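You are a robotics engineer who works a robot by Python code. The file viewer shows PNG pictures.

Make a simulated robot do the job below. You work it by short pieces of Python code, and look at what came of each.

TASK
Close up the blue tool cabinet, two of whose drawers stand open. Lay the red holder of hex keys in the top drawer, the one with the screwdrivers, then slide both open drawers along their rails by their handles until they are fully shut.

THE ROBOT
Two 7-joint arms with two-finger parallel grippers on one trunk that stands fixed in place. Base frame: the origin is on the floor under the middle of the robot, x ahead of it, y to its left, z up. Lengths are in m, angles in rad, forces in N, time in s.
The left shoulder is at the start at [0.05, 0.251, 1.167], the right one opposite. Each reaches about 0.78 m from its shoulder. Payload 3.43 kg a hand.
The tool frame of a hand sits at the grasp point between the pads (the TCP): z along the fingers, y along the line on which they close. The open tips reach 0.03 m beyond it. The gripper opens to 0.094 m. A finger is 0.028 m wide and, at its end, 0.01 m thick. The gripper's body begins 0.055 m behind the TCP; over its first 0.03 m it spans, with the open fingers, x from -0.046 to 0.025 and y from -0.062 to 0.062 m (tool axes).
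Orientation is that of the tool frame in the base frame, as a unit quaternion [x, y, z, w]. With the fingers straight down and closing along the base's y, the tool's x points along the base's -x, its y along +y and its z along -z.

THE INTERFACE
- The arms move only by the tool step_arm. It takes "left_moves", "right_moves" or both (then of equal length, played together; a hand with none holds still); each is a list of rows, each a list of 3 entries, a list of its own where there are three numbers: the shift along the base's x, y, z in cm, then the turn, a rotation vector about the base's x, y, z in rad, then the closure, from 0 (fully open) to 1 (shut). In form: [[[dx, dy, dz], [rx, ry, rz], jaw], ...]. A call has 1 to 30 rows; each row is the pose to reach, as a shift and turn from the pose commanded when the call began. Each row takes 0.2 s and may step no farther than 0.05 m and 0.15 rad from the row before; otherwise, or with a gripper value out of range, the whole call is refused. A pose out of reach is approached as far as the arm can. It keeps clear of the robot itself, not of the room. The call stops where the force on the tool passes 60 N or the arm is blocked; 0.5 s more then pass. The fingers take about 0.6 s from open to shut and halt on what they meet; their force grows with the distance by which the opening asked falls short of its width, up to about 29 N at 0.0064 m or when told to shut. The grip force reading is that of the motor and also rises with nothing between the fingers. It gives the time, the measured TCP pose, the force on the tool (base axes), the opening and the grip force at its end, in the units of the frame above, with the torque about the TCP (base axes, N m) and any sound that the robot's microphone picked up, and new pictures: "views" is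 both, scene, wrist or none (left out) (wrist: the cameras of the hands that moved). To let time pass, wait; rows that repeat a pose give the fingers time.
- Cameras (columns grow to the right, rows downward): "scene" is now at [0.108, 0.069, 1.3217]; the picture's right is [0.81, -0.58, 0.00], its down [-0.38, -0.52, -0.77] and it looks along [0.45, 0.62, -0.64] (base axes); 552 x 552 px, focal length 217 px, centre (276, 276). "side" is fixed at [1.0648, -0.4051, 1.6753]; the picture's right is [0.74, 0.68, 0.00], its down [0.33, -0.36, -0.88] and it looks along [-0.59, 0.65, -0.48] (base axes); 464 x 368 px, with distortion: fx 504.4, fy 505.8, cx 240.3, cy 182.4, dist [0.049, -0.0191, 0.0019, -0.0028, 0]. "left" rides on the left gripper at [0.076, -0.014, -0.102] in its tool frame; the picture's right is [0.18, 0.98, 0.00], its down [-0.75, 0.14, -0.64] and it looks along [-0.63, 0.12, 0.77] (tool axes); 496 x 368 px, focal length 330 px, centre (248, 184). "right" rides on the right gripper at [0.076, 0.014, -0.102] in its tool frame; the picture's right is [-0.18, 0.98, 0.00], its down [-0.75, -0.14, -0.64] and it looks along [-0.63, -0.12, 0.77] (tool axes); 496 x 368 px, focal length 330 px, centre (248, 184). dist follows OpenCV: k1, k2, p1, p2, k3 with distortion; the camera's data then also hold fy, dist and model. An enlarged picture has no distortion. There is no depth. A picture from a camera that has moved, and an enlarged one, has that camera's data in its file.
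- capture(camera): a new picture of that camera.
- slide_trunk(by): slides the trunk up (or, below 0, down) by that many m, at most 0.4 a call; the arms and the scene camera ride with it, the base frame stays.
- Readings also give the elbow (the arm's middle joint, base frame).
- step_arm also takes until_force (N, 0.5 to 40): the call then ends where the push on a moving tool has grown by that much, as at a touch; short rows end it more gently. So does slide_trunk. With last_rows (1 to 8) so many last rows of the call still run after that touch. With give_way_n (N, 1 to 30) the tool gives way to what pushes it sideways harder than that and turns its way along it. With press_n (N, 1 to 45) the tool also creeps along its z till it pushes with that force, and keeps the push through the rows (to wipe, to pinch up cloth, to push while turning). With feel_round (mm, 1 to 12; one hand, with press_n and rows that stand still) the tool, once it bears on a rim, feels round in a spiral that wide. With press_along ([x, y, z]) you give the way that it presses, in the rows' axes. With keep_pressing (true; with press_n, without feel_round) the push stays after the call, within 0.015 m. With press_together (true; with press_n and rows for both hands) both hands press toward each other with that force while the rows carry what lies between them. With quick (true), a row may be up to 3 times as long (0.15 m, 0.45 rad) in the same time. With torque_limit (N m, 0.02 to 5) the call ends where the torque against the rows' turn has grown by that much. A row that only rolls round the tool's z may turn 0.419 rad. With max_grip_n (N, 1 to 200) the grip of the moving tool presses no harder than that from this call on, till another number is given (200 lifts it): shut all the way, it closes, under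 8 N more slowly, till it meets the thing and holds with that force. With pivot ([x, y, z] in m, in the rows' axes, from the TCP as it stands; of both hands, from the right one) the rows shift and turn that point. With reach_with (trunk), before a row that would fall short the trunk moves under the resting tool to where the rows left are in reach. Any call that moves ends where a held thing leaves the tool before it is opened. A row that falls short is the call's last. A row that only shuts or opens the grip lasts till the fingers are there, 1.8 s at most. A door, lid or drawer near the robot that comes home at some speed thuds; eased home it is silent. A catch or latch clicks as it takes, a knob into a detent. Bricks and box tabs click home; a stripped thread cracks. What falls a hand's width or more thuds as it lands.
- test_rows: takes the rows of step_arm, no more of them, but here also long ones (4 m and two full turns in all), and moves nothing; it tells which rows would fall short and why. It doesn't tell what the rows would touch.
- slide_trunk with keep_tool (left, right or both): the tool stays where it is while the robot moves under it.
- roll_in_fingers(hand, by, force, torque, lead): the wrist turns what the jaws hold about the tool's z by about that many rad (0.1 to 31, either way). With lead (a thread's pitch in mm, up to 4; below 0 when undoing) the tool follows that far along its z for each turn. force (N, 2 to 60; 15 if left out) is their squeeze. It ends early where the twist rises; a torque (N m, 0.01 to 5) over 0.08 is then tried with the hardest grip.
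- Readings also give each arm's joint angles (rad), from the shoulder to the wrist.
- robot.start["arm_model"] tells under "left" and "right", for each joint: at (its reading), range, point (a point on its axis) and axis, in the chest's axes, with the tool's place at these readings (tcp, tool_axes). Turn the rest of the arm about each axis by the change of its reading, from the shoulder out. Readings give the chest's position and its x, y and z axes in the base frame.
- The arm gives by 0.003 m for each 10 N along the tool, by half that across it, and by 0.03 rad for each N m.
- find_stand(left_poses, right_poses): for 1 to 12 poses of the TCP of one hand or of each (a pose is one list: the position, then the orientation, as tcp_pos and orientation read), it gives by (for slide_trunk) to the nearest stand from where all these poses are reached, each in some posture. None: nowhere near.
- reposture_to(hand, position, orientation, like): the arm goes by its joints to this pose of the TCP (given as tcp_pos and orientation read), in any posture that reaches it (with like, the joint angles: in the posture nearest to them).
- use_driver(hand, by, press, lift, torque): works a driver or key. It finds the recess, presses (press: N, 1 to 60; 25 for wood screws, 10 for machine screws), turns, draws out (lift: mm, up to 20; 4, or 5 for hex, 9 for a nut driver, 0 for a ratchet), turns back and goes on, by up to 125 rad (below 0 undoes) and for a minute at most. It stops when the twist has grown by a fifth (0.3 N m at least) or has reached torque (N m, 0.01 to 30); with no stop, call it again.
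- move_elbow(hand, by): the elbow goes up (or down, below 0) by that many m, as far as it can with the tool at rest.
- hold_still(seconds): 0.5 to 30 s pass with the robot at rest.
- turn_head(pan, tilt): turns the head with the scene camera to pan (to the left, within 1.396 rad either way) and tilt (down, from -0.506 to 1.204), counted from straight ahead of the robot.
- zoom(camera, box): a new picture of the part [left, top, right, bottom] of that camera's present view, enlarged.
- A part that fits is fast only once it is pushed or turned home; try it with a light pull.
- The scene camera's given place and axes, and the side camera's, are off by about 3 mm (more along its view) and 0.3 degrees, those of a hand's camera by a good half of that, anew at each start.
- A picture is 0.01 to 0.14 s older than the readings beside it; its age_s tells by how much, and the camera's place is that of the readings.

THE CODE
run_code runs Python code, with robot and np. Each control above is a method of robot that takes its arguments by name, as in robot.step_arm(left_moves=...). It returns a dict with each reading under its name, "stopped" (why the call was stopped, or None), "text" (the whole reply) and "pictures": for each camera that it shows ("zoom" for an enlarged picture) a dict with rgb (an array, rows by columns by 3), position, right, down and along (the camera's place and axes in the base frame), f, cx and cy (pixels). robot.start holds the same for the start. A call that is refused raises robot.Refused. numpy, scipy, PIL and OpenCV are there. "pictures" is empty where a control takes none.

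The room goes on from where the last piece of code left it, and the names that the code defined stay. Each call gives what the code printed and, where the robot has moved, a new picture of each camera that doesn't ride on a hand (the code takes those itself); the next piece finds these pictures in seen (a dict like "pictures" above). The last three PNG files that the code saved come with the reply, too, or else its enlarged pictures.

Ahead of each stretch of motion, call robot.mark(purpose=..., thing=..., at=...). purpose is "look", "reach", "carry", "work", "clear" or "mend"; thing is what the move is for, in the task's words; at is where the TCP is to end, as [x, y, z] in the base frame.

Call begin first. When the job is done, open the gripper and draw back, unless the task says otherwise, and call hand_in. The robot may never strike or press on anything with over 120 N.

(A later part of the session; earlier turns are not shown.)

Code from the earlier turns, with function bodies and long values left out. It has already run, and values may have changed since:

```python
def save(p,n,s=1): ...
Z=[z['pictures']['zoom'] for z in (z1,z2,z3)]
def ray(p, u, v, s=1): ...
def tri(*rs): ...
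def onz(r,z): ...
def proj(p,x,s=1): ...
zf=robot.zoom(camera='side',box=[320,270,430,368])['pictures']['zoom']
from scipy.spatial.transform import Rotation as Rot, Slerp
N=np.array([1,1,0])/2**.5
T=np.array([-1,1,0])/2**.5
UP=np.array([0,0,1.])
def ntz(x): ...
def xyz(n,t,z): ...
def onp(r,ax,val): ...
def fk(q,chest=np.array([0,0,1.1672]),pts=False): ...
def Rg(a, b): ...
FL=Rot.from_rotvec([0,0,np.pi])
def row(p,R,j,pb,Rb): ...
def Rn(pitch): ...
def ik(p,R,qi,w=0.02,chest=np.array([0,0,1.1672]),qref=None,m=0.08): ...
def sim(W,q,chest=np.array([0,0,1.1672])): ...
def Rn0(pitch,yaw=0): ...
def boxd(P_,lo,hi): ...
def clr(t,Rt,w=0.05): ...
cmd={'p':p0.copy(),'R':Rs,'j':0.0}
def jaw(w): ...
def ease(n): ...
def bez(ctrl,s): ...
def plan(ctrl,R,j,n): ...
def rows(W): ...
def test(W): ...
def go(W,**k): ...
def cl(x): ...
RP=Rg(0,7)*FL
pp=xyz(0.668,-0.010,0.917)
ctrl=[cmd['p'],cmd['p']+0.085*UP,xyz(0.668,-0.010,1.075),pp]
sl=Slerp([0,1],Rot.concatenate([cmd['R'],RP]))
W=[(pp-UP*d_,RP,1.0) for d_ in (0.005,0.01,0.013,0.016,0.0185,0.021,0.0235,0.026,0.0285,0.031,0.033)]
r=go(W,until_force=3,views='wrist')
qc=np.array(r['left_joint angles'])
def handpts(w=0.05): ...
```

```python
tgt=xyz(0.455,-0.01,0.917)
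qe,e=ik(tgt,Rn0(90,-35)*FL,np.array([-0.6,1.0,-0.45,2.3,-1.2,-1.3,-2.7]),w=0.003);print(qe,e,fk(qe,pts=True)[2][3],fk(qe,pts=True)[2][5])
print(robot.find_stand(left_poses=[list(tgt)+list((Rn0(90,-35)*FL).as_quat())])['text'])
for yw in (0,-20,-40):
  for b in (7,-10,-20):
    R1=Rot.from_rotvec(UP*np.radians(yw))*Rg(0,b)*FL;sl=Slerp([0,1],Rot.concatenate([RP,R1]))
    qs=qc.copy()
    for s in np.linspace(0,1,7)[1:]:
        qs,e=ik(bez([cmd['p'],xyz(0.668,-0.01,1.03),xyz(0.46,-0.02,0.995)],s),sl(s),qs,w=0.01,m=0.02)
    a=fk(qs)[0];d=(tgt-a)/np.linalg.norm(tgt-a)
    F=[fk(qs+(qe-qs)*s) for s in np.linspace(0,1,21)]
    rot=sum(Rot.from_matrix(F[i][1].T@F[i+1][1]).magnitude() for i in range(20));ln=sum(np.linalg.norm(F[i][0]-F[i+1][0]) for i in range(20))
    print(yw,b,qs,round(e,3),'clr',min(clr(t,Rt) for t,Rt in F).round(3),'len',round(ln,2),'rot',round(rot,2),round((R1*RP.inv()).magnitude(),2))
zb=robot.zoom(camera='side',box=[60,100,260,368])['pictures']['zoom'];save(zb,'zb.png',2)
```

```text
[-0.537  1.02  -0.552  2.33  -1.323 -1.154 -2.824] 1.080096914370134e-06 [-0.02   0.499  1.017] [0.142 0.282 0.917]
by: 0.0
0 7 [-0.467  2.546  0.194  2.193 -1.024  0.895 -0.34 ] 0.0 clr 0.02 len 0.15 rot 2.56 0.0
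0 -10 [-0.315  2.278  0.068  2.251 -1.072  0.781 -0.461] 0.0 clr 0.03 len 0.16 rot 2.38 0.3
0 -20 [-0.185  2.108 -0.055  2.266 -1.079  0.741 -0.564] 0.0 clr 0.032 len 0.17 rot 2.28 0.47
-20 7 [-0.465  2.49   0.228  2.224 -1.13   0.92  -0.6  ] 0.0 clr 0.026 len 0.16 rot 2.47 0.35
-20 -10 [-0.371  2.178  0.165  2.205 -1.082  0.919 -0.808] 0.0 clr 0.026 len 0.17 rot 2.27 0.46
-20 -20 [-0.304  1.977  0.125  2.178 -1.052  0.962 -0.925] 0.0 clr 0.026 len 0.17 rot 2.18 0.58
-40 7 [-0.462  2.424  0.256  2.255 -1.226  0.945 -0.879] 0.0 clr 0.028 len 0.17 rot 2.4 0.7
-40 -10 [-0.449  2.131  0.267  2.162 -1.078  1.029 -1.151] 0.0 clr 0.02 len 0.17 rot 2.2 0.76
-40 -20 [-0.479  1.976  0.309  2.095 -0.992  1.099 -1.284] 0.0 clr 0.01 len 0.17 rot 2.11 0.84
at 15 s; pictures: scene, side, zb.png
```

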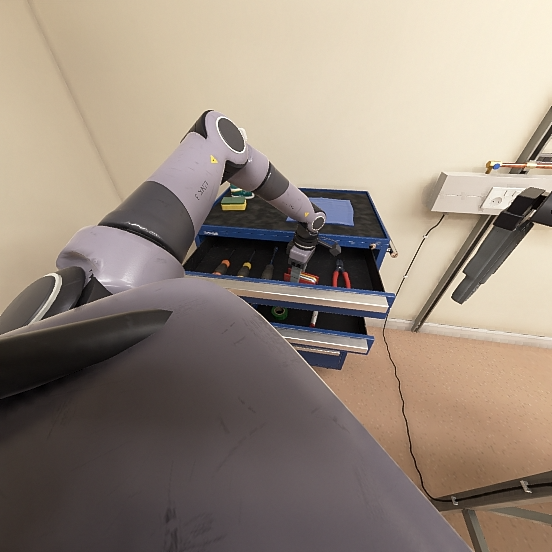

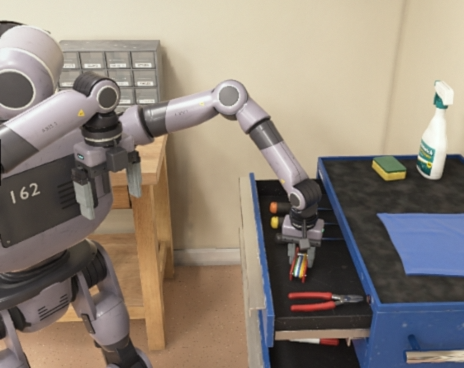

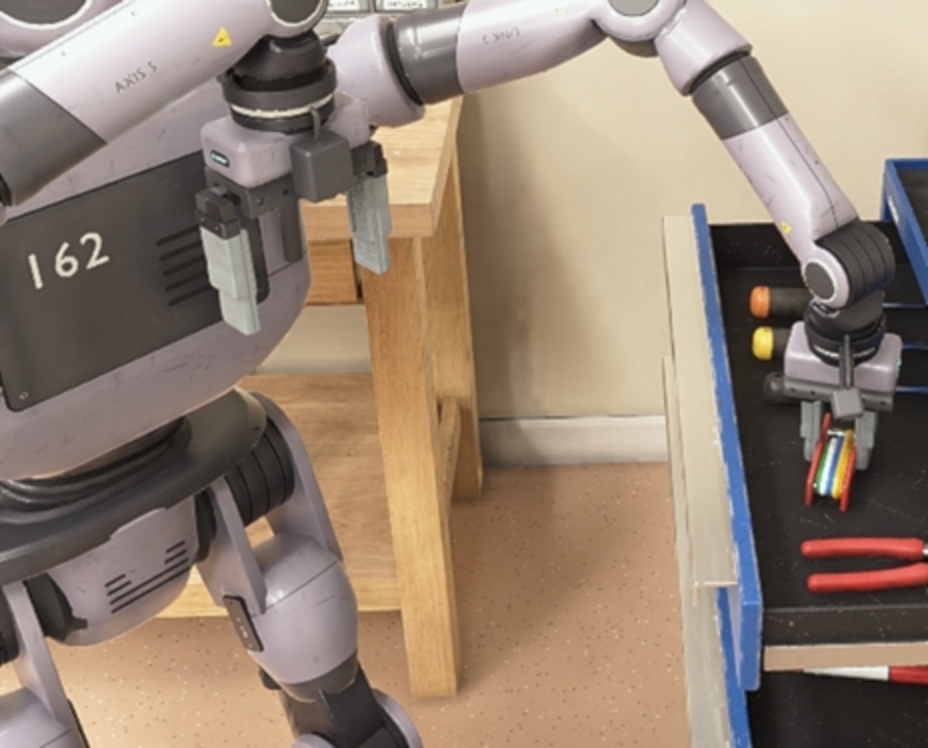

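```python
print('bench corner',ntz(onp(ray(zb,432,205,2),T,0.49)))
R1=Rot.from_rotvec(UP*np.radians(-10))*Rg(0,-15)*FL;sl=Slerp([0,1],Rot.concatenate([RP,R1]))
p1=xyz(0.458,-0.02,0.99);JO=jaw(0.056)
ctrl=[cmd['p'],cmd['p']+0.12*UP,xyz(0.60,-0.012,1.015),p1]
W=[(bez(ctrl,s),sl(float(np.clip((s-0.2)/0.8,0,1))),JO) for s in ease(14)]
print([round(clr(a,b.as_matrix(),0.056),3) for a,b,_ in W])
if test(W):
    robot.mark(purpose='clear',thing='red holder of hex keys',at=list(map(float,p1)))
    r=go([(cmd['p'],RP,JO)])
    assert r['left_grip_width']>0.05
    r=go(W,views='wrist');L4=r['pictures']['left'];save(L4,'l.png',2)
    za3=robot.zoom(camera='side',box=[260,205,360,295])['pictures']['zoom'];save(za3,'za.png',2)
    qs=np.array(r['left_joint angles'])
    for s in np.linspace(0,1,11):
        t,Rt,o=fk(qs+(qe-qs)*s,np.array(r['chest position']),pts=True);print(round(s,1),ntz(t),ntz(Rt[:,2]),'elb',ntz(o[3]),'clr',clr(t,Rt,0.056).round(3))
```

```text
bench corner [0.25  0.49  0.871]
[np.float64(0.037), np.float64(0.039), np.float64(0.048), np.float64(0.046), np.float64(0.038), np.float64(0.034), np.float64(0.036), np.float64(0.039), np.float64(0.04), np.float64(0.04), np.float64(0.036), np.float64(0.032), np.float64(0.033), np.float64(0.037)]
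every row is in reach
clock: 15.3
left_tcp_pos: [0.4807, 0.4639, 0.8917]
left_orientation: [0.855, -0.515, -0.052, -0.031]
left_force: [-0.4, 0.5, 0.2]
left_mean force: [-0.18, 0.23, -0.57]
left_ft_torque: [0.01, -0.01, 0.05]
left_grip_width: 0.0553
left_grip_force: 0.1
left_joint angles: [-1.094, 2.417, 0.304, 1.311, -0.941, 0.937, -0.946]
left_elbow: [0.2588, 0.4449, 1.2563]
left joints allow a turn about the tool's z of: [2.094, -4.014]
trunk travel left (down, up): [-0.383, 0.048]
chest position: [-0.0012, 0.0004, 1.1672]
chest axes: [[1.0, 0.0, 0.0], [0.0, 1.0, 0.0], [0.0, 0.0, 1.0]]
head pan, tilt: [0.948, 0.698]
ntz [ 0.668 -0.012  0.892] aim [ 0.668 -0.01   0.892]
clock: 18.5
left_tcp_pos: [0.3366, 0.3093, 0.9895]
left_orientation: [0.801, -0.584, 0.108, 0.074]
left_force: [-0.4, -0.2, -0.8]
left_ft_torque: [-0.01, -0.01, -0.01]
left_grip_width: 0.0553
left_grip_force: 0.1
left_joint angles: [-0.302, 2.126, 0.066, 2.244, -1.107, 0.822, -0.668]
left_elbow: [0.116, 0.5059, 1.3142]
left joints allow a turn about the tool's z of: [2.443, -4.189]
trunk travel left (down, up): [-0.383, 0.048]
chest position: [-0.0012, 0.0004, 1.1672]
chest axes: [[1.0, 0.0, 0.0], [0.0, 1.0, 0.0], [0.0, 0.0, 1.0]]
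head pan, tilt: [0.948, 0.698]
ntz [ 0.457 -0.019  0.99 ] aim [ 0.458 -0.02   0.99 ]
0.0 [ 0.457 -0.019  0.988] [-0.112 -0.235 -0.966] elb [0.438 0.275 1.312] clr 0.037
0.1 [ 0.453 -0.04   0.971] [-0.148 -0.432 -0.889] elb [0.445 0.291 1.282] clr 0.036
0.2 [ 0.45  -0.058  0.959] [-0.149 -0.609 -0.779] elb [0.448 0.306 1.251] clr 0.038
0.3 [ 0.449 -0.073  0.952] [-0.111 -0.755 -0.646] elb [0.447 0.32  1.219] clr 0.039
0.4 [ 0.451 -0.082  0.948] [-0.035 -0.864 -0.502] elb [0.443 0.332 1.187] clr 0.037
0.5 [ 0.454 -0.086  0.945] [ 0.076 -0.93  -0.36 ] elb [0.434 0.343 1.155] clr 0.035
0.6 [ 0.458 -0.082  0.943] [ 0.214 -0.949 -0.23 ] elb [0.422 0.351 1.125] clr 0.035
0.7 [ 0.462 -0.073  0.939] [ 0.37  -0.92  -0.124] elb [0.406 0.359 1.095] clr 0.038
0.8 [ 0.464 -0.057  0.934] [ 0.532 -0.846 -0.048] elb [0.386 0.364 1.067] clr 0.038
0.9 [ 0.462 -0.035  0.926] [ 0.686 -0.728 -0.006] elb [0.364 0.367 1.041] clr 0.032
1.0 [ 0.454 -0.009  0.917] [ 0.819 -0.574 -0.   ] elb [0.339 0.368 1.017] clr 0.034
at 19 s; pictures: scene, side, l.png, za.png
```

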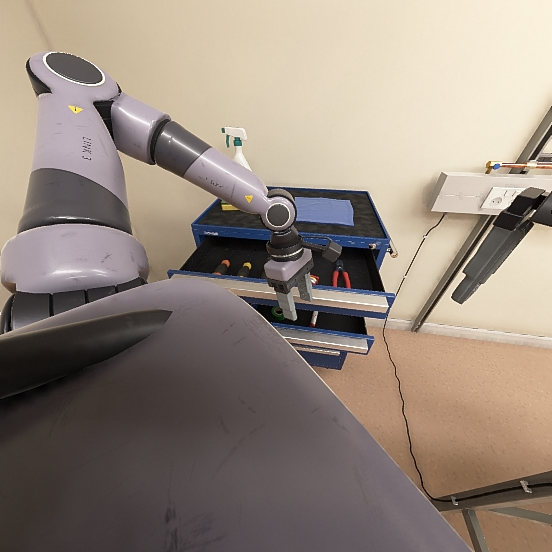

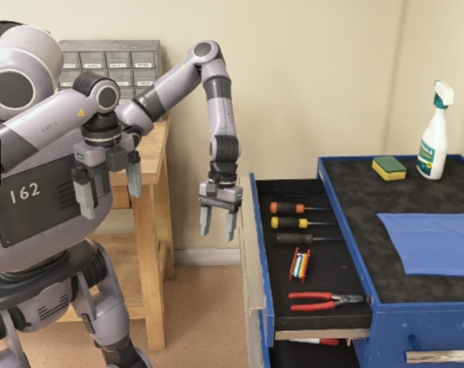

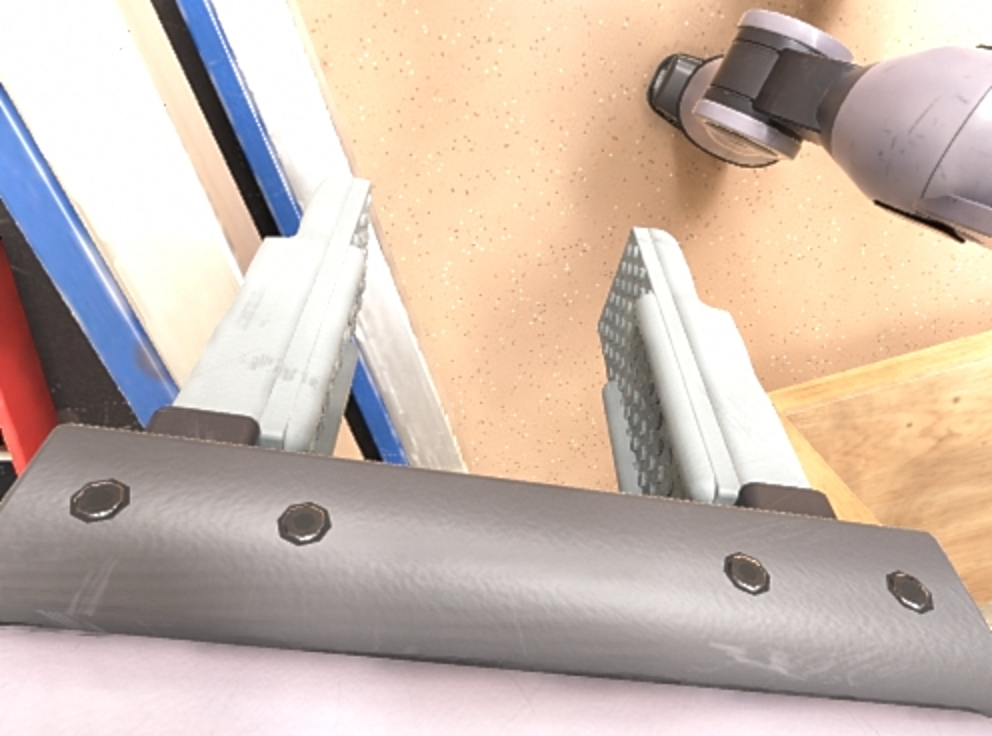

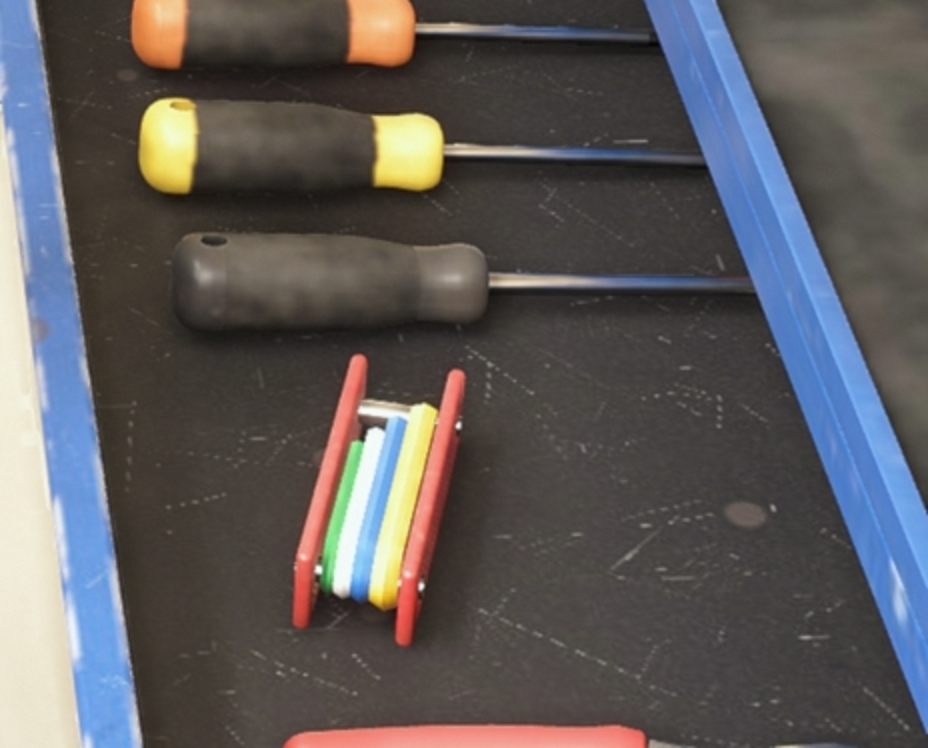

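```python
RH=Rn0(90,-28)*FL
tgt=xyz(0.457,0.025,0.917)
qe,e=ik(tgt,RH,np.array([-0.6,1.0,-0.5,2.3,-1.3,-1.3,-2.7]),w=0.003);print(qe,e)
c=[clr(*fk(qs+(qe-qs)*s,np.array(r['chest position'])),0.056) for s in np.linspace(0,1,21)];print(np.array(c))
if min(c)>0.018:
    robot.mark(purpose='reach',thing='handle of the top drawer',at=list(map(float,xyz(0.513,0.025,0.917))))
    r=robot.reposture_to(hand='left',position=list(map(float,tgt)),orientation=list(map(float,RH.as_quat())),like=list(map(float,qe)))
    print(r['text']);cmd.update(p=tgt,R=RH);print(ntz(r['left_tcp_pos']))
    L5=robot.capture(camera='left')['pictures']['left'];save(L5,'l.png',2)
    za5=robot.zoom(camera='side',box=[190,200,290,290])['pictures']['zoom'];save(za5,'za.png',2)
```

```text
[-0.629  1.042 -0.525  2.349 -1.336 -1.295 -2.797] 5.711809969961548e-07
[0.037 0.036 0.036 0.038 0.039 0.04  0.04  0.04  0.038 0.037 0.036 0.035 0.036 0.037 0.039 0.038 0.032 0.028 0.027 0.028 0.032]
clock: 21.7
left_tcp_pos: [0.305, 0.3409, 0.9178]
left_orientation: [0.569, -0.422, 0.419, -0.568]
left_force: [0.1, 0.2, -0.3]
left_ft_torque: [-0.01, 0.03, -0.01]
left_grip_width: 0.0553
left_grip_force: 0.1
left_joint angles: [-0.642, 1.03, -0.508, 2.351, -1.335, -1.283, -2.806]
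left_elbow: [-0.0353, 0.5024, 1.0247]
right_tcp_pos: [0.3405, 0.0299, 1.2057]
right_orientation: [0.0, 1.0, 0.0, 0.001]
right_force: [0.2, 0.0, -0.2]
right_ft_torque: [0.01, 0.01, -0.02]
right_grip_width: 0.0939
right_grip_force: 0.0
right_joint angles: [2.046, 0.038, -1.339, 1.454, 2.032, -1.847, 1.538]
right_elbow: [0.3147, -0.2421, 1.3116]
trunk travel left (down, up): [-0.383, 0.048]
chest position: [-0.0002, 0.0, 1.1693]
chest axes: [[1.0, 0.0, 0.0001], [0.0, 1.0, 0.0001], [-0.0001, -0.0001, 1.0]]
head pan, tilt: [0.948, 0.698]
[0.457 0.025 0.918]
at 22 s; pictures: scene, side, l.png, za.png
```

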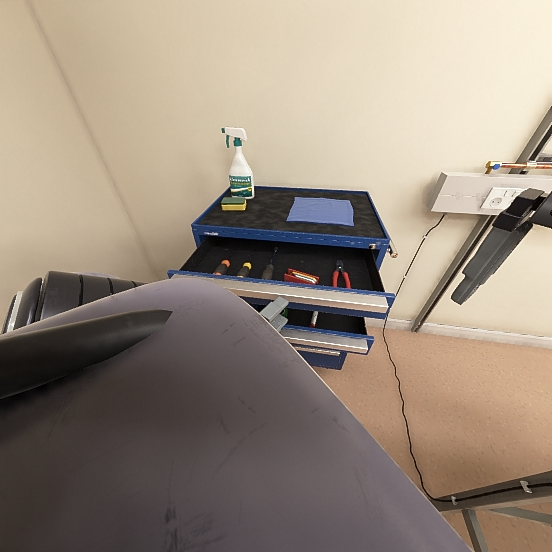

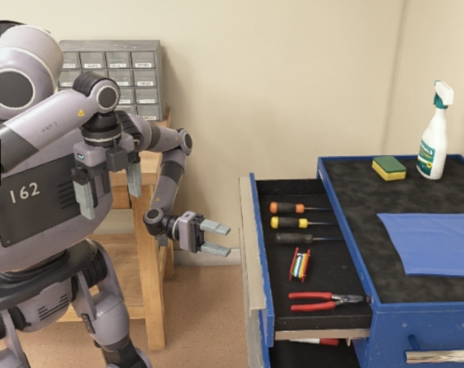

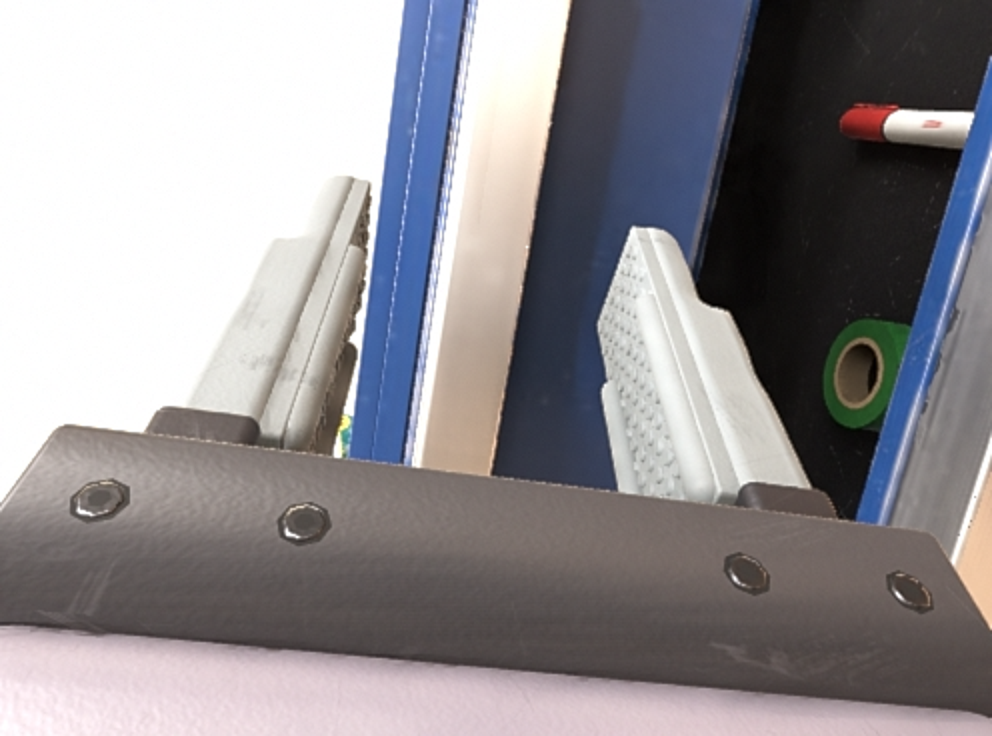

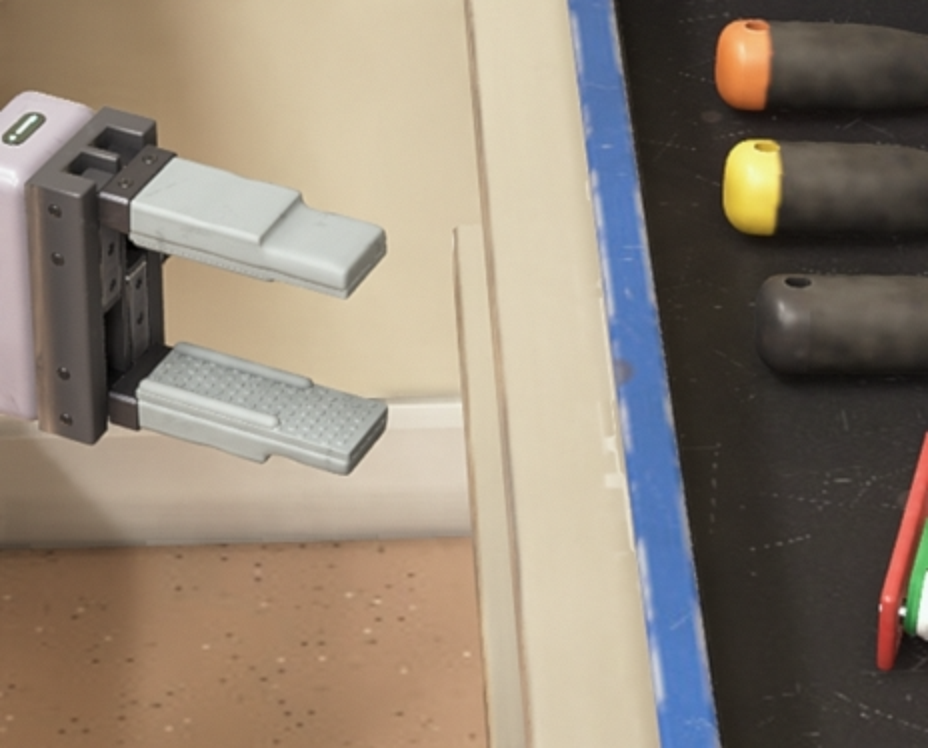

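```python
np.set_printoptions(precision=4)
for nm,u,v in (('top',478,0),('top',411,460),('bot',571,0),('bot',491,470)):
    print(nm,ntz(onp(ray(L5,u,v,2),N,0.522)))
print('side h1 edge',ntz(onz(ray(za5,499,374,2),0.9284)),'back',ntz(onz(ray(za5,611,374,2),0.9284)))
pm=np.array(r['left_tcp_pos'])
print('tip corner seen',ntz(onz(ray(za5,386,401,2),pm[2]-0.028)),'model',ntz(pm+RH.apply([-0.013,0.028,0.03])))
print('L4 h1 front',ntz(onz(ray(L4,127,0,2),0.9284)),'h1 back',ntz(onz(ray(L4,0,84,2),0.9284)),'h3 front',ntz(onz(ray(L4,460,465,2),0.742)))
print('d3 top front',ntz(onp(ray(L5,928,370,2),N,0.556)),'h3 front top',ntz(onp(ray(L5,960,535,2),N,0.522)))
test([(xyz(0.514,0.025,0.917),RH,0.5),(xyz(0.74,0.025,0.917),RH,1),(xyz(0.66,0.025,0.917),RH,.5),(xyz(0.47,0.025,0.83),RH,.5),(xyz(0.46,0.025,0.731),RH,.5),(xyz(0.74,0.025,0.731),RH,.5)])
```

```text
top [ 0.522  -0.0526  0.9298]
top [0.522  0.0784 0.9303]
bot [ 0.522  -0.0573  0.9051]
bot [0.522  0.0785 0.9053]
side h1 edge [ 0.5217 -0.0124  0.9284] back [ 0.5551 -0.0139  0.9284]
tip corner seen [0.4887 0.0279 0.8898] model [0.4893 0.0228 0.8898]
L4 h1 front [ 0.52   -0.103   0.9284] h1 back [ 0.5583 -0.0959  0.9284] h3 front [0.5269 0.1607 0.742 ]
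d3 top front [0.556  0.031  0.7424] h3 front top [0.522  0.0817 0.7414]
every row is in reach
at 22 s; pictures: scene, side
```

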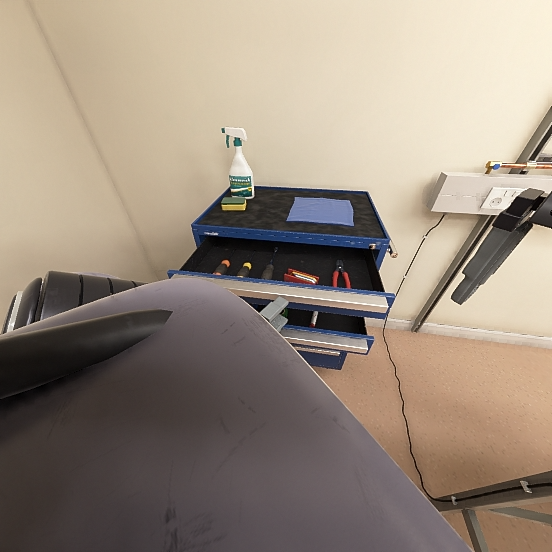

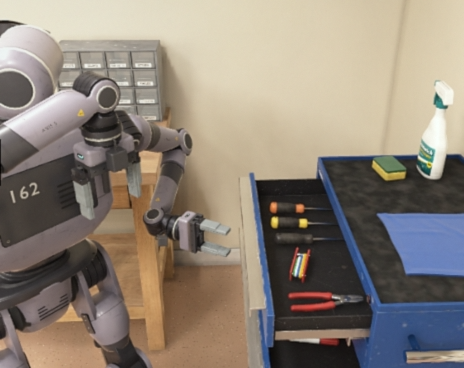

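```python
print('shut handle 2',ntz(onp(ray(zf,253,577,2),T,-0.2395)),'open handle 1',ntz(onp(ray(Z[1],103,281),T,-0.2395)))
ph=xyz(0.514,0.025,0.9172)
r=go(plan([ph],RH,jaw(0.044),5))
if not r['stopped'] and np.linalg.norm(r['left_force'])<4:
    r=go([(ph,RH,1.0)],views='wrist');save(r['pictures']['left'],'l.png',2)
za5=robot.zoom(camera='side',box=[190,200,290,290])['pictures']['zoom'];save(za5,'za.png',2)
```

```text
shut handle 2 [ 0.7404 -0.2395  0.8144] open handle 1 [ 0.5215 -0.2395  0.9309]
clock: 23.3
left_tcp_pos: [0.3469, 0.38, 0.9171]
left_orientation: [0.569, -0.422, 0.421, -0.567]
left_force: [1.0, -0.1, 0.9]
left_ft_torque: [0.02, -0.03, -0.02]
left_grip_width: 0.0438
left_grip_force: 0.0
left_joint angles: [-0.586, 1.124, -0.4, 2.264, -1.187, -1.201, -2.714]
left_elbow: [-0.0081, 0.5182, 1.0462]
left joints allow a turn about the tool's z of: [0.349, -6.283]
trunk travel left (down, up): [-0.383, 0.048]
chest position: [-0.0001, 0.0001, 1.1693]
chest axes: [[1.0, 0.0, 0.0], [0.0, 1.0, 0.0], [0.0, 0.0, 1.0]]
head pan, tilt: [0.948, 0.698]
ntz [0.514  0.0234 0.9171] aim [0.514  0.025  0.9172]
clock: 24.2
left_tcp_pos: [0.3463, 0.3803, 0.9166]
left_orientation: [0.57, -0.42, 0.422, -0.567]
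left_force: [-0.7, -1.9, -1.3]
left_mean force: [-0.61, -1.51, -0.34]
left_ft_torque: [-0.08, -0.02, 0.02]
left_grip_width: 0.0275
left_grip_force: 28.9
left_joint angles: [-0.586, 1.121, -0.401, 2.258, -1.194, -1.197, -2.707]
left_elbow: [-0.0081, 0.5182, 1.0462]
left joints allow a turn about the tool's z of: [0.349, -6.283]
trunk travel left (down, up): [-0.383, 0.048]
chest position: [-0.0, 0.0001, 1.1693]
chest axes: [[1.0, 0.0, -0.0001], [0.0, 1.0, 0.0], [0.0001, 0.0, 1.0]]
head pan, tilt: [0.948, 0.698]
ntz [0.5138 0.024  0.9166] aim [0.514  0.025  0.9172]
at 24 s; pictures: scene, side, l.png, za.png
```

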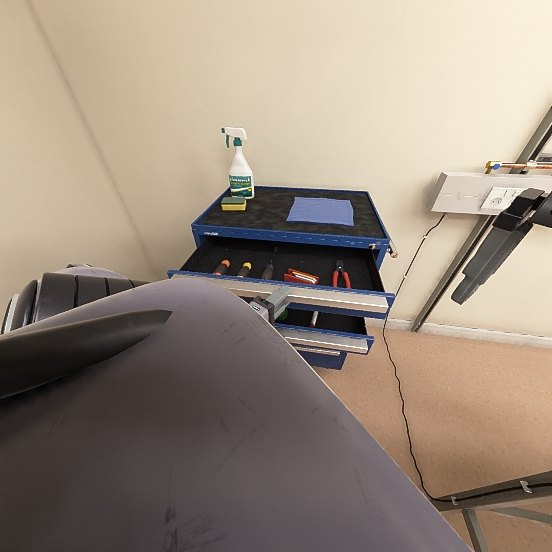

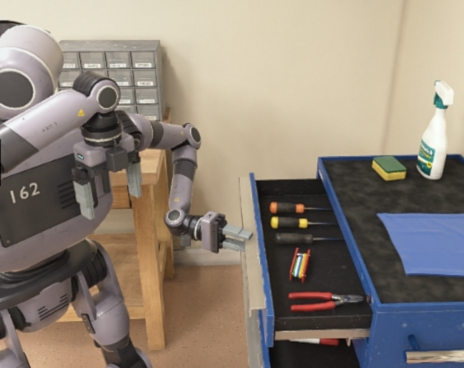

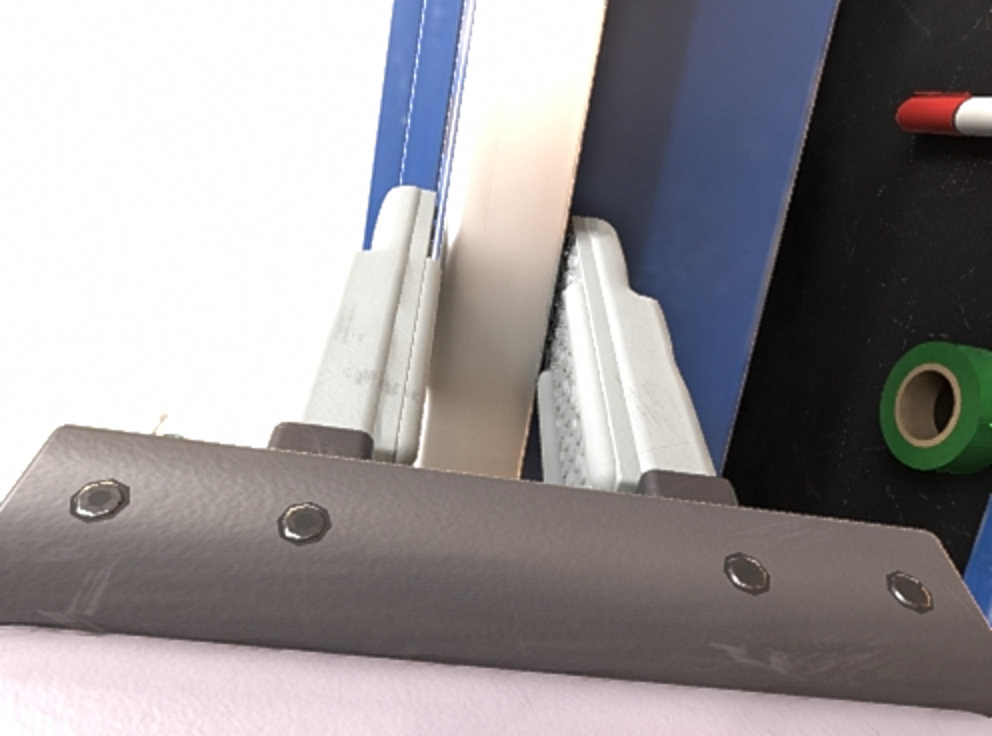

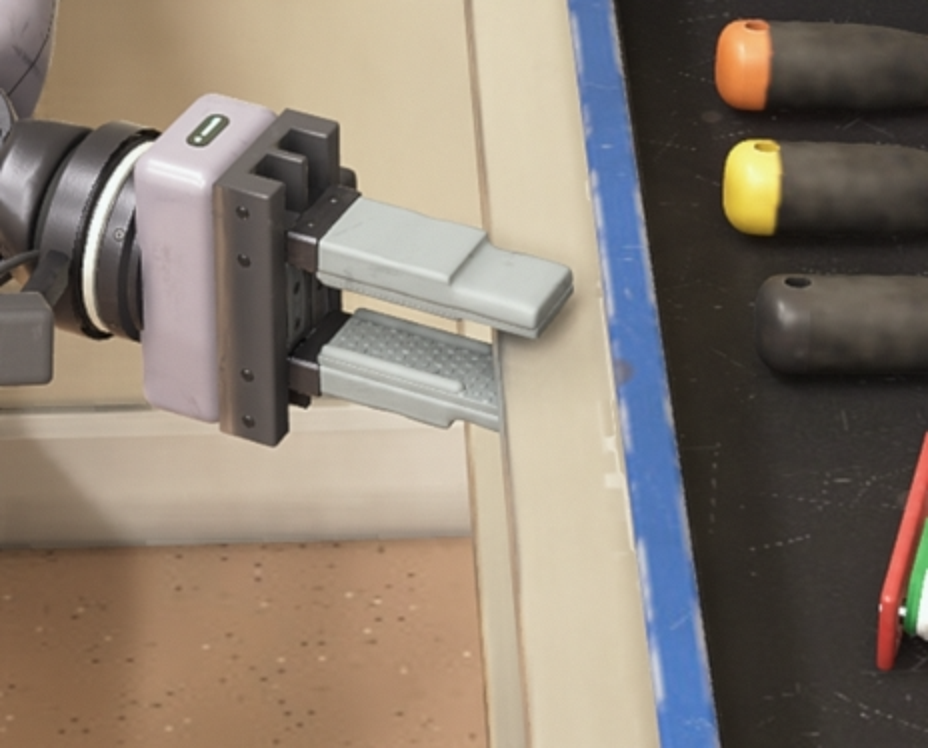

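```python
robot.mark(purpose='work',thing='top drawer',at=list(map(float,ph+0.219*N)))
r=go(plan([ph+0.195*N],RH,1.0,14),views='wrist');save(r['pictures']['left'],'l.png',2)
za6=robot.zoom(camera='side',box=[280,200,380,290])['pictures']['zoom'];save(za6,'za.png',2)
```

```text
clock: 27.4
left_tcp_pos: [0.4828, 0.5171, 0.9164]
left_orientation: [-0.566, 0.423, -0.423, 0.567]
left_force: [-1.4, -5.2, -0.9]
left_ft_torque: [0.04, -0.23, -0.06]
left_grip_width: 0.0239
left_grip_force: 28.6
left_joint angles: [-0.175, 1.15, -0.333, 1.71, -1.077, -0.695, -2.47]
left_elbow: [0.0466, 0.5207, 1.0402]
left joints allow a turn about the tool's z of: [0.524, -6.283]
trunk travel left (down, up): [-0.383, 0.048]
chest position: [-0.0002, -0.0001, 1.1693]
chest axes: [[1.0, 0.0, 0.0001], [0.0, 1.0, 0.0003], [-0.0001, -0.0003, 1.0]]
head pan, tilt: [0.948, 0.698]
ntz [0.707  0.0243 0.9164] aim [0.709  0.025  0.9172]
at 27 s; pictures: scene, side, l.png, za.png
```

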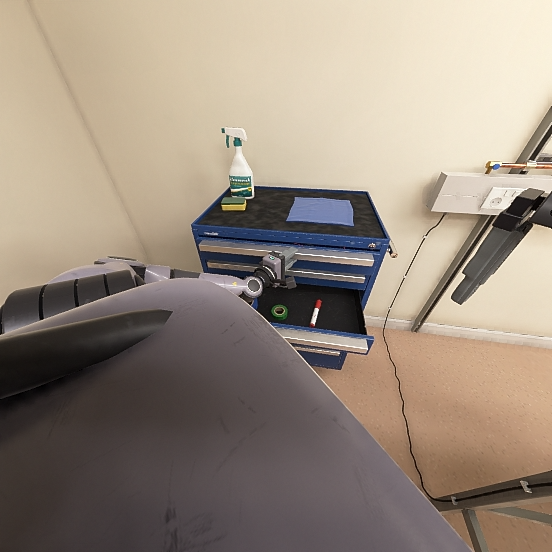

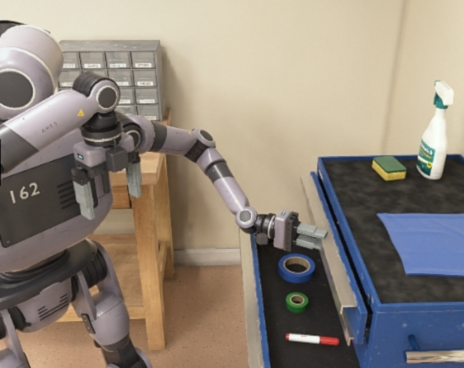

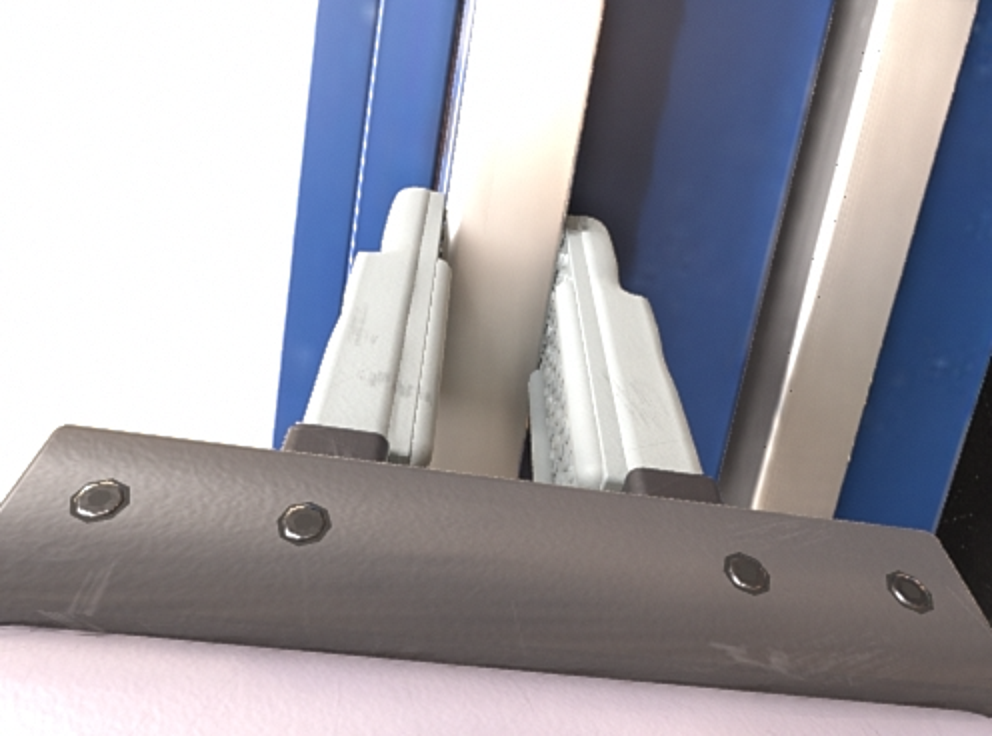

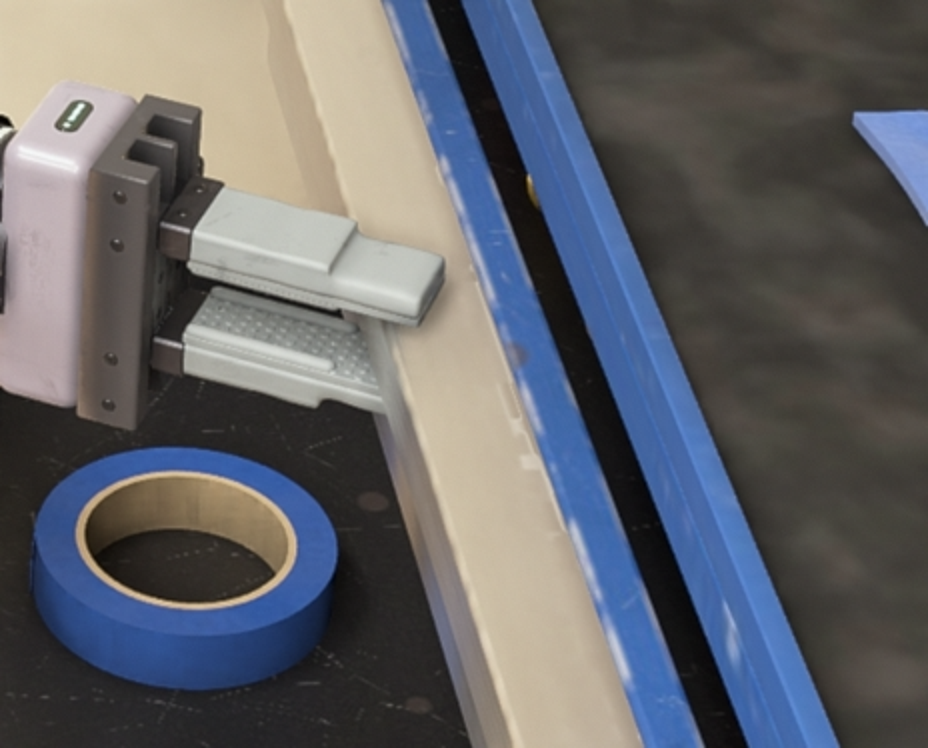

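```python
W=[(ph+(0.195+d_)*N,RH,1.0) for d_ in (0.005,0.01,0.015,0.019,0.022,0.025,0.028,0.030,0.032,0.034,0.036)]
r=go(W,until_force=16,views='wrist');save(r['pictures']['left'],'l.png',2)
za6=robot.zoom(camera='side',box=[280,200,380,290])['pictures']['zoom'];save(za6,'za.png',2)
zf2=robot.zoom(camera='side',box=[320,270,430,368])['pictures']['zoom'];save(zf2,'zf.png',2)
```

```text
clock: 29.8
left_tcp_pos: [0.5012, 0.5353, 0.9166]
left_orientation: [-0.566, 0.423, -0.423, 0.567]
left_force: [-3.0, -3.8, -0.2]
left_ft_torque: [-0.02, 0.21, 0.1]
left_grip_width: 0.0239
left_grip_force: 29.0
left_joint angles: [-0.089, 1.121, -0.347, 1.611, -1.114, -0.611, -2.436]
left_elbow: [0.0568, 0.514, 1.0319]
left joints allow a turn about the tool's z of: [0.698, -6.283]
trunk travel left (down, up): [-0.384, 0.048]
chest position: [-0.0002, -0.0002, 1.1693]
chest axes: [[1.0, 0.0, 0.0001], [0.0, 1.0, 0.0003], [-0.0001, -0.0003, 1.0]]
head pan, tilt: [0.948, 0.698]
heard: click
stopped in row 10 (left hand): the force on the tool changed by as much as was asked; the commanded pose now lies on the row's line, as far along as the tool got
ntz [0.7329 0.0241 0.9166] aim [0.745  0.025  0.9172]
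at 30 s; pictures: scene, side, l.png, za.png, zf.png
```

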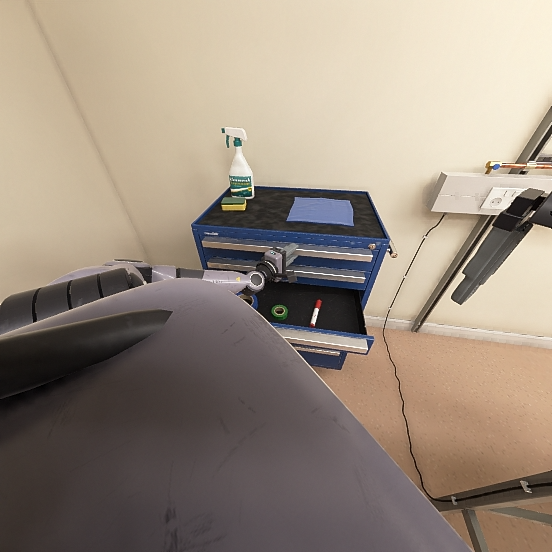

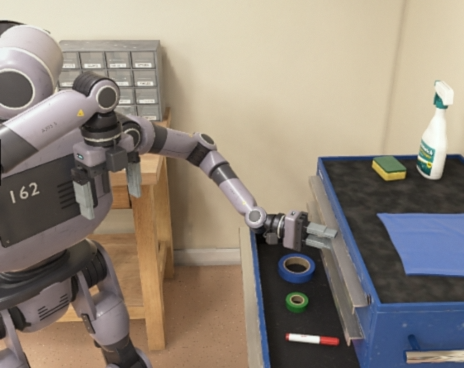

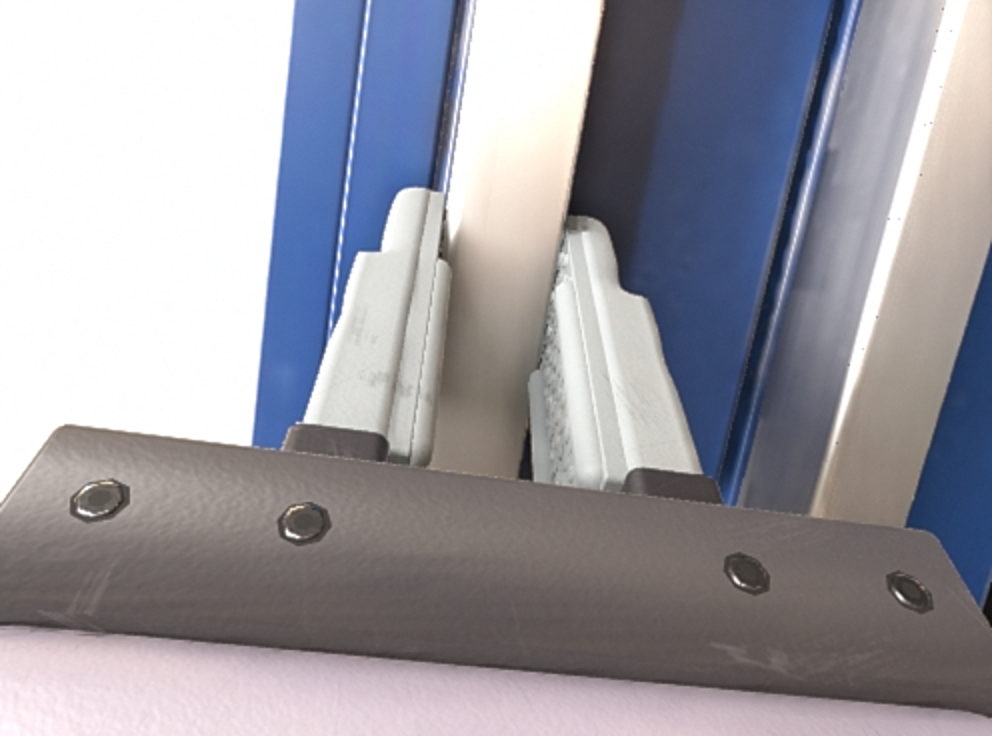

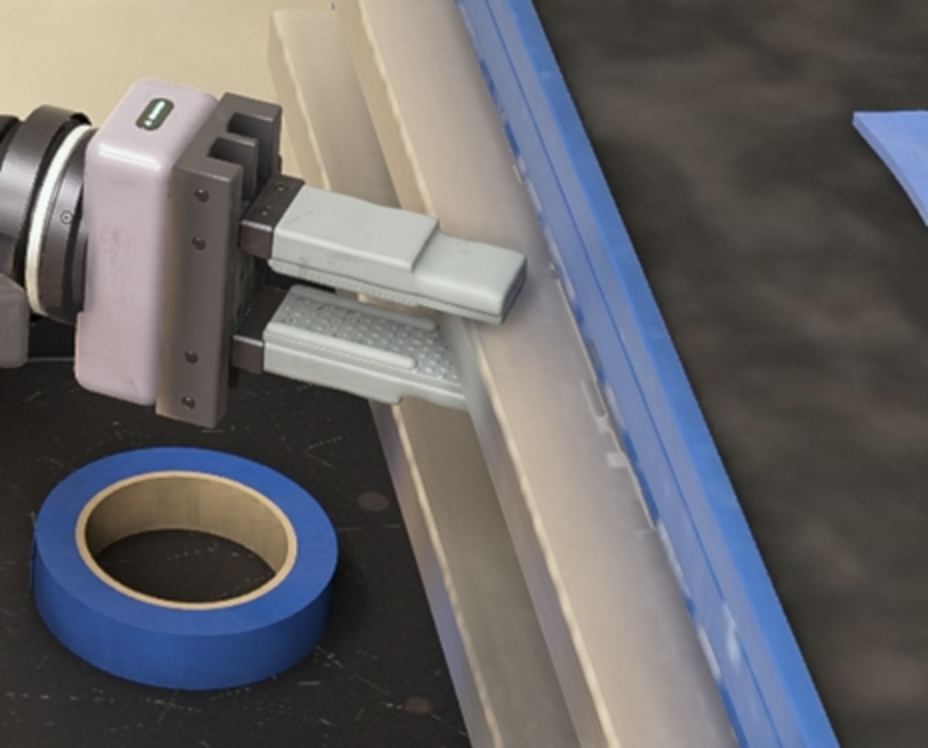

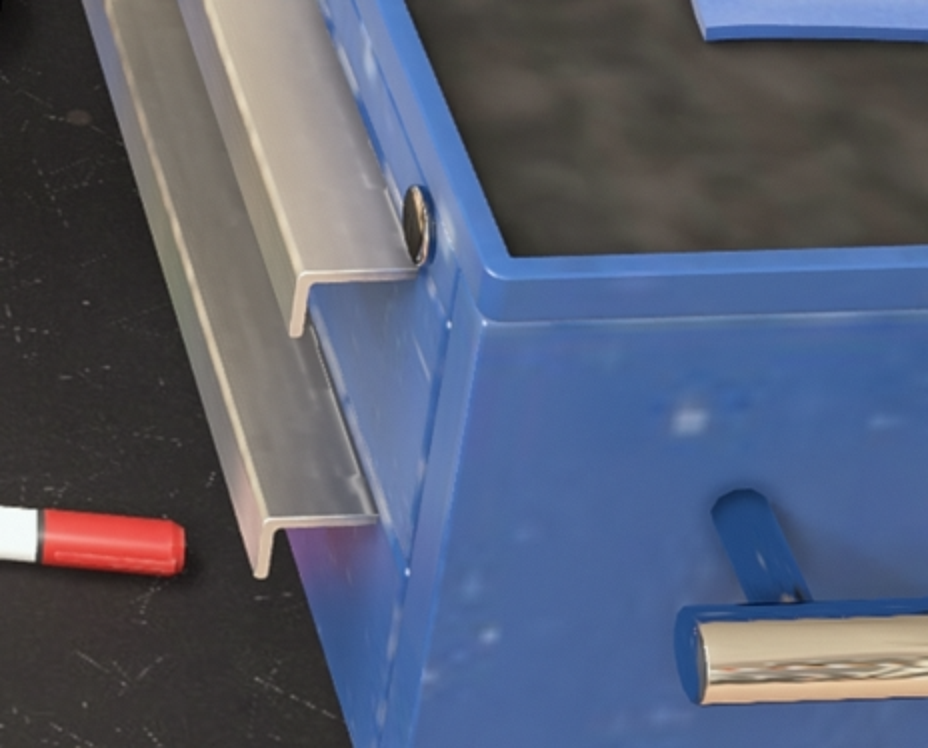

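```python
print('h1',ntz(onp(ray(zf2,289,335,2),T,-0.2395)),'h2',ntz(onp(ray(zf2,253,577,2),T,-0.2395)))
cmd.update(p=xyz(0.7329,0.025,0.9172),R=RH)
def clr(t,Rt,w=0.05):
    H=handpts(w)@Rt.T+t
    return min(boxd(H,(0.521,-0.265,0.62),(0.78,0.363,0.746)),boxd(H,(0.74,-0.29,0.81),(1.25,0.39,0.839)))
JO=jaw(0.05)
p3=xyz(0.468,0.025,0.731)
ctrl=[cmd['p'],xyz(0.58,0.025,0.9172),xyz(0.43,0.025,0.83),p3]
W=[(bez(ctrl,s),RH,JO) for s in ease(15)]
print(np.array([clr(a,b.as_matrix()) for a,b,_ in W]))
if test(W):
    robot.mark(purpose='clear',thing='handle of the top drawer',at=list(map(float,cmd['p'])))
    r=go([(cmd['p'],RH,JO)])
    assert r['left_grip_width']>0.045
    robot.mark(purpose='reach',thing='handle of the lower open drawer',at=list(map(float,xyz(0.513,0.025,0.731))))
    r=go(W,views='wrist');L6=r['pictures']['left'];save(L6,'l.png',2)
    za7=robot.zoom(camera='side',box=[190,265,290,355])['pictures']['zoom'];save(za7,'za.png',2)
```

```text
h1 [ 0.7408 -0.2395  0.9077] h2 [ 0.7404 -0.2395  0.8144]
[0.0384 0.0423 0.0531 0.0784 0.0918 0.0796 0.065  0.0555 0.0501 0.0341 0.0233 0.0255 0.025  0.0218 0.0199]
every row is in reach
clock: 31.0
left_tcp_pos: [0.5013, 0.5356, 0.9169]
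left_orientation: [-0.566, 0.423, -0.423, 0.567]
left_force: [0.4, -0.5, -0.2]
left_mean force: [0.07, -0.39, -0.36]
left_ft_torque: [0.01, 0.02, -0.01]
left_grip_width: 0.0498
left_grip_force: 0.2
left_joint angles: [-0.089, 1.122, -0.347, 1.613, -1.112, -0.613, -2.438]
left_elbow: [0.0568, 0.514, 1.0319]
left joints allow a turn about the tool's z of: [0.698, -6.283]
trunk travel left (down, up): [-0.384, 0.048]
chest position: [-0.0001, 0.0001, 1.1693]
chest axes: [[1.0, 0.0, 0.0], [0.0, 1.0, 0.0], [0.0, 0.0, 1.0]]
head pan, tilt: [0.948, 0.698]
ntz [0.7332 0.0243 0.9169] aim [0.7329 0.025  0.9172]
clock: 34.3
left_tcp_pos: [0.3142, 0.3494, 0.7312]
left_orientation: [-0.568, 0.419, -0.421, 0.57]
left_force: [-0.4, 0.9, 0.2]
left_ft_torque: [0.02, -0.02, 0.01]
left_grip_width: 0.0498
left_grip_force: 0.0
left_joint angles: [-0.367, 0.66, -0.707, 1.543, -1.682, -1.175, -2.335]
left_elbow: [-0.0209, 0.4229, 0.9367]
left joints allow a turn about the tool's z of: [0.698, -5.236]
trunk travel left (down, up): [-0.384, 0.048]
chest position: [-0.0001, 0.0001, 1.1693]
chest axes: [[1.0, 0.0, 0.0], [0.0, 1.0, -0.0001], [0.0, 0.0001, 1.0]]
head pan, tilt: [0.948, 0.698]
ntz [0.4692 0.0249 0.7312] aim [0.468 0.025 0.731]
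at 34 s; pictures: scene, side, l.png, za.png
```

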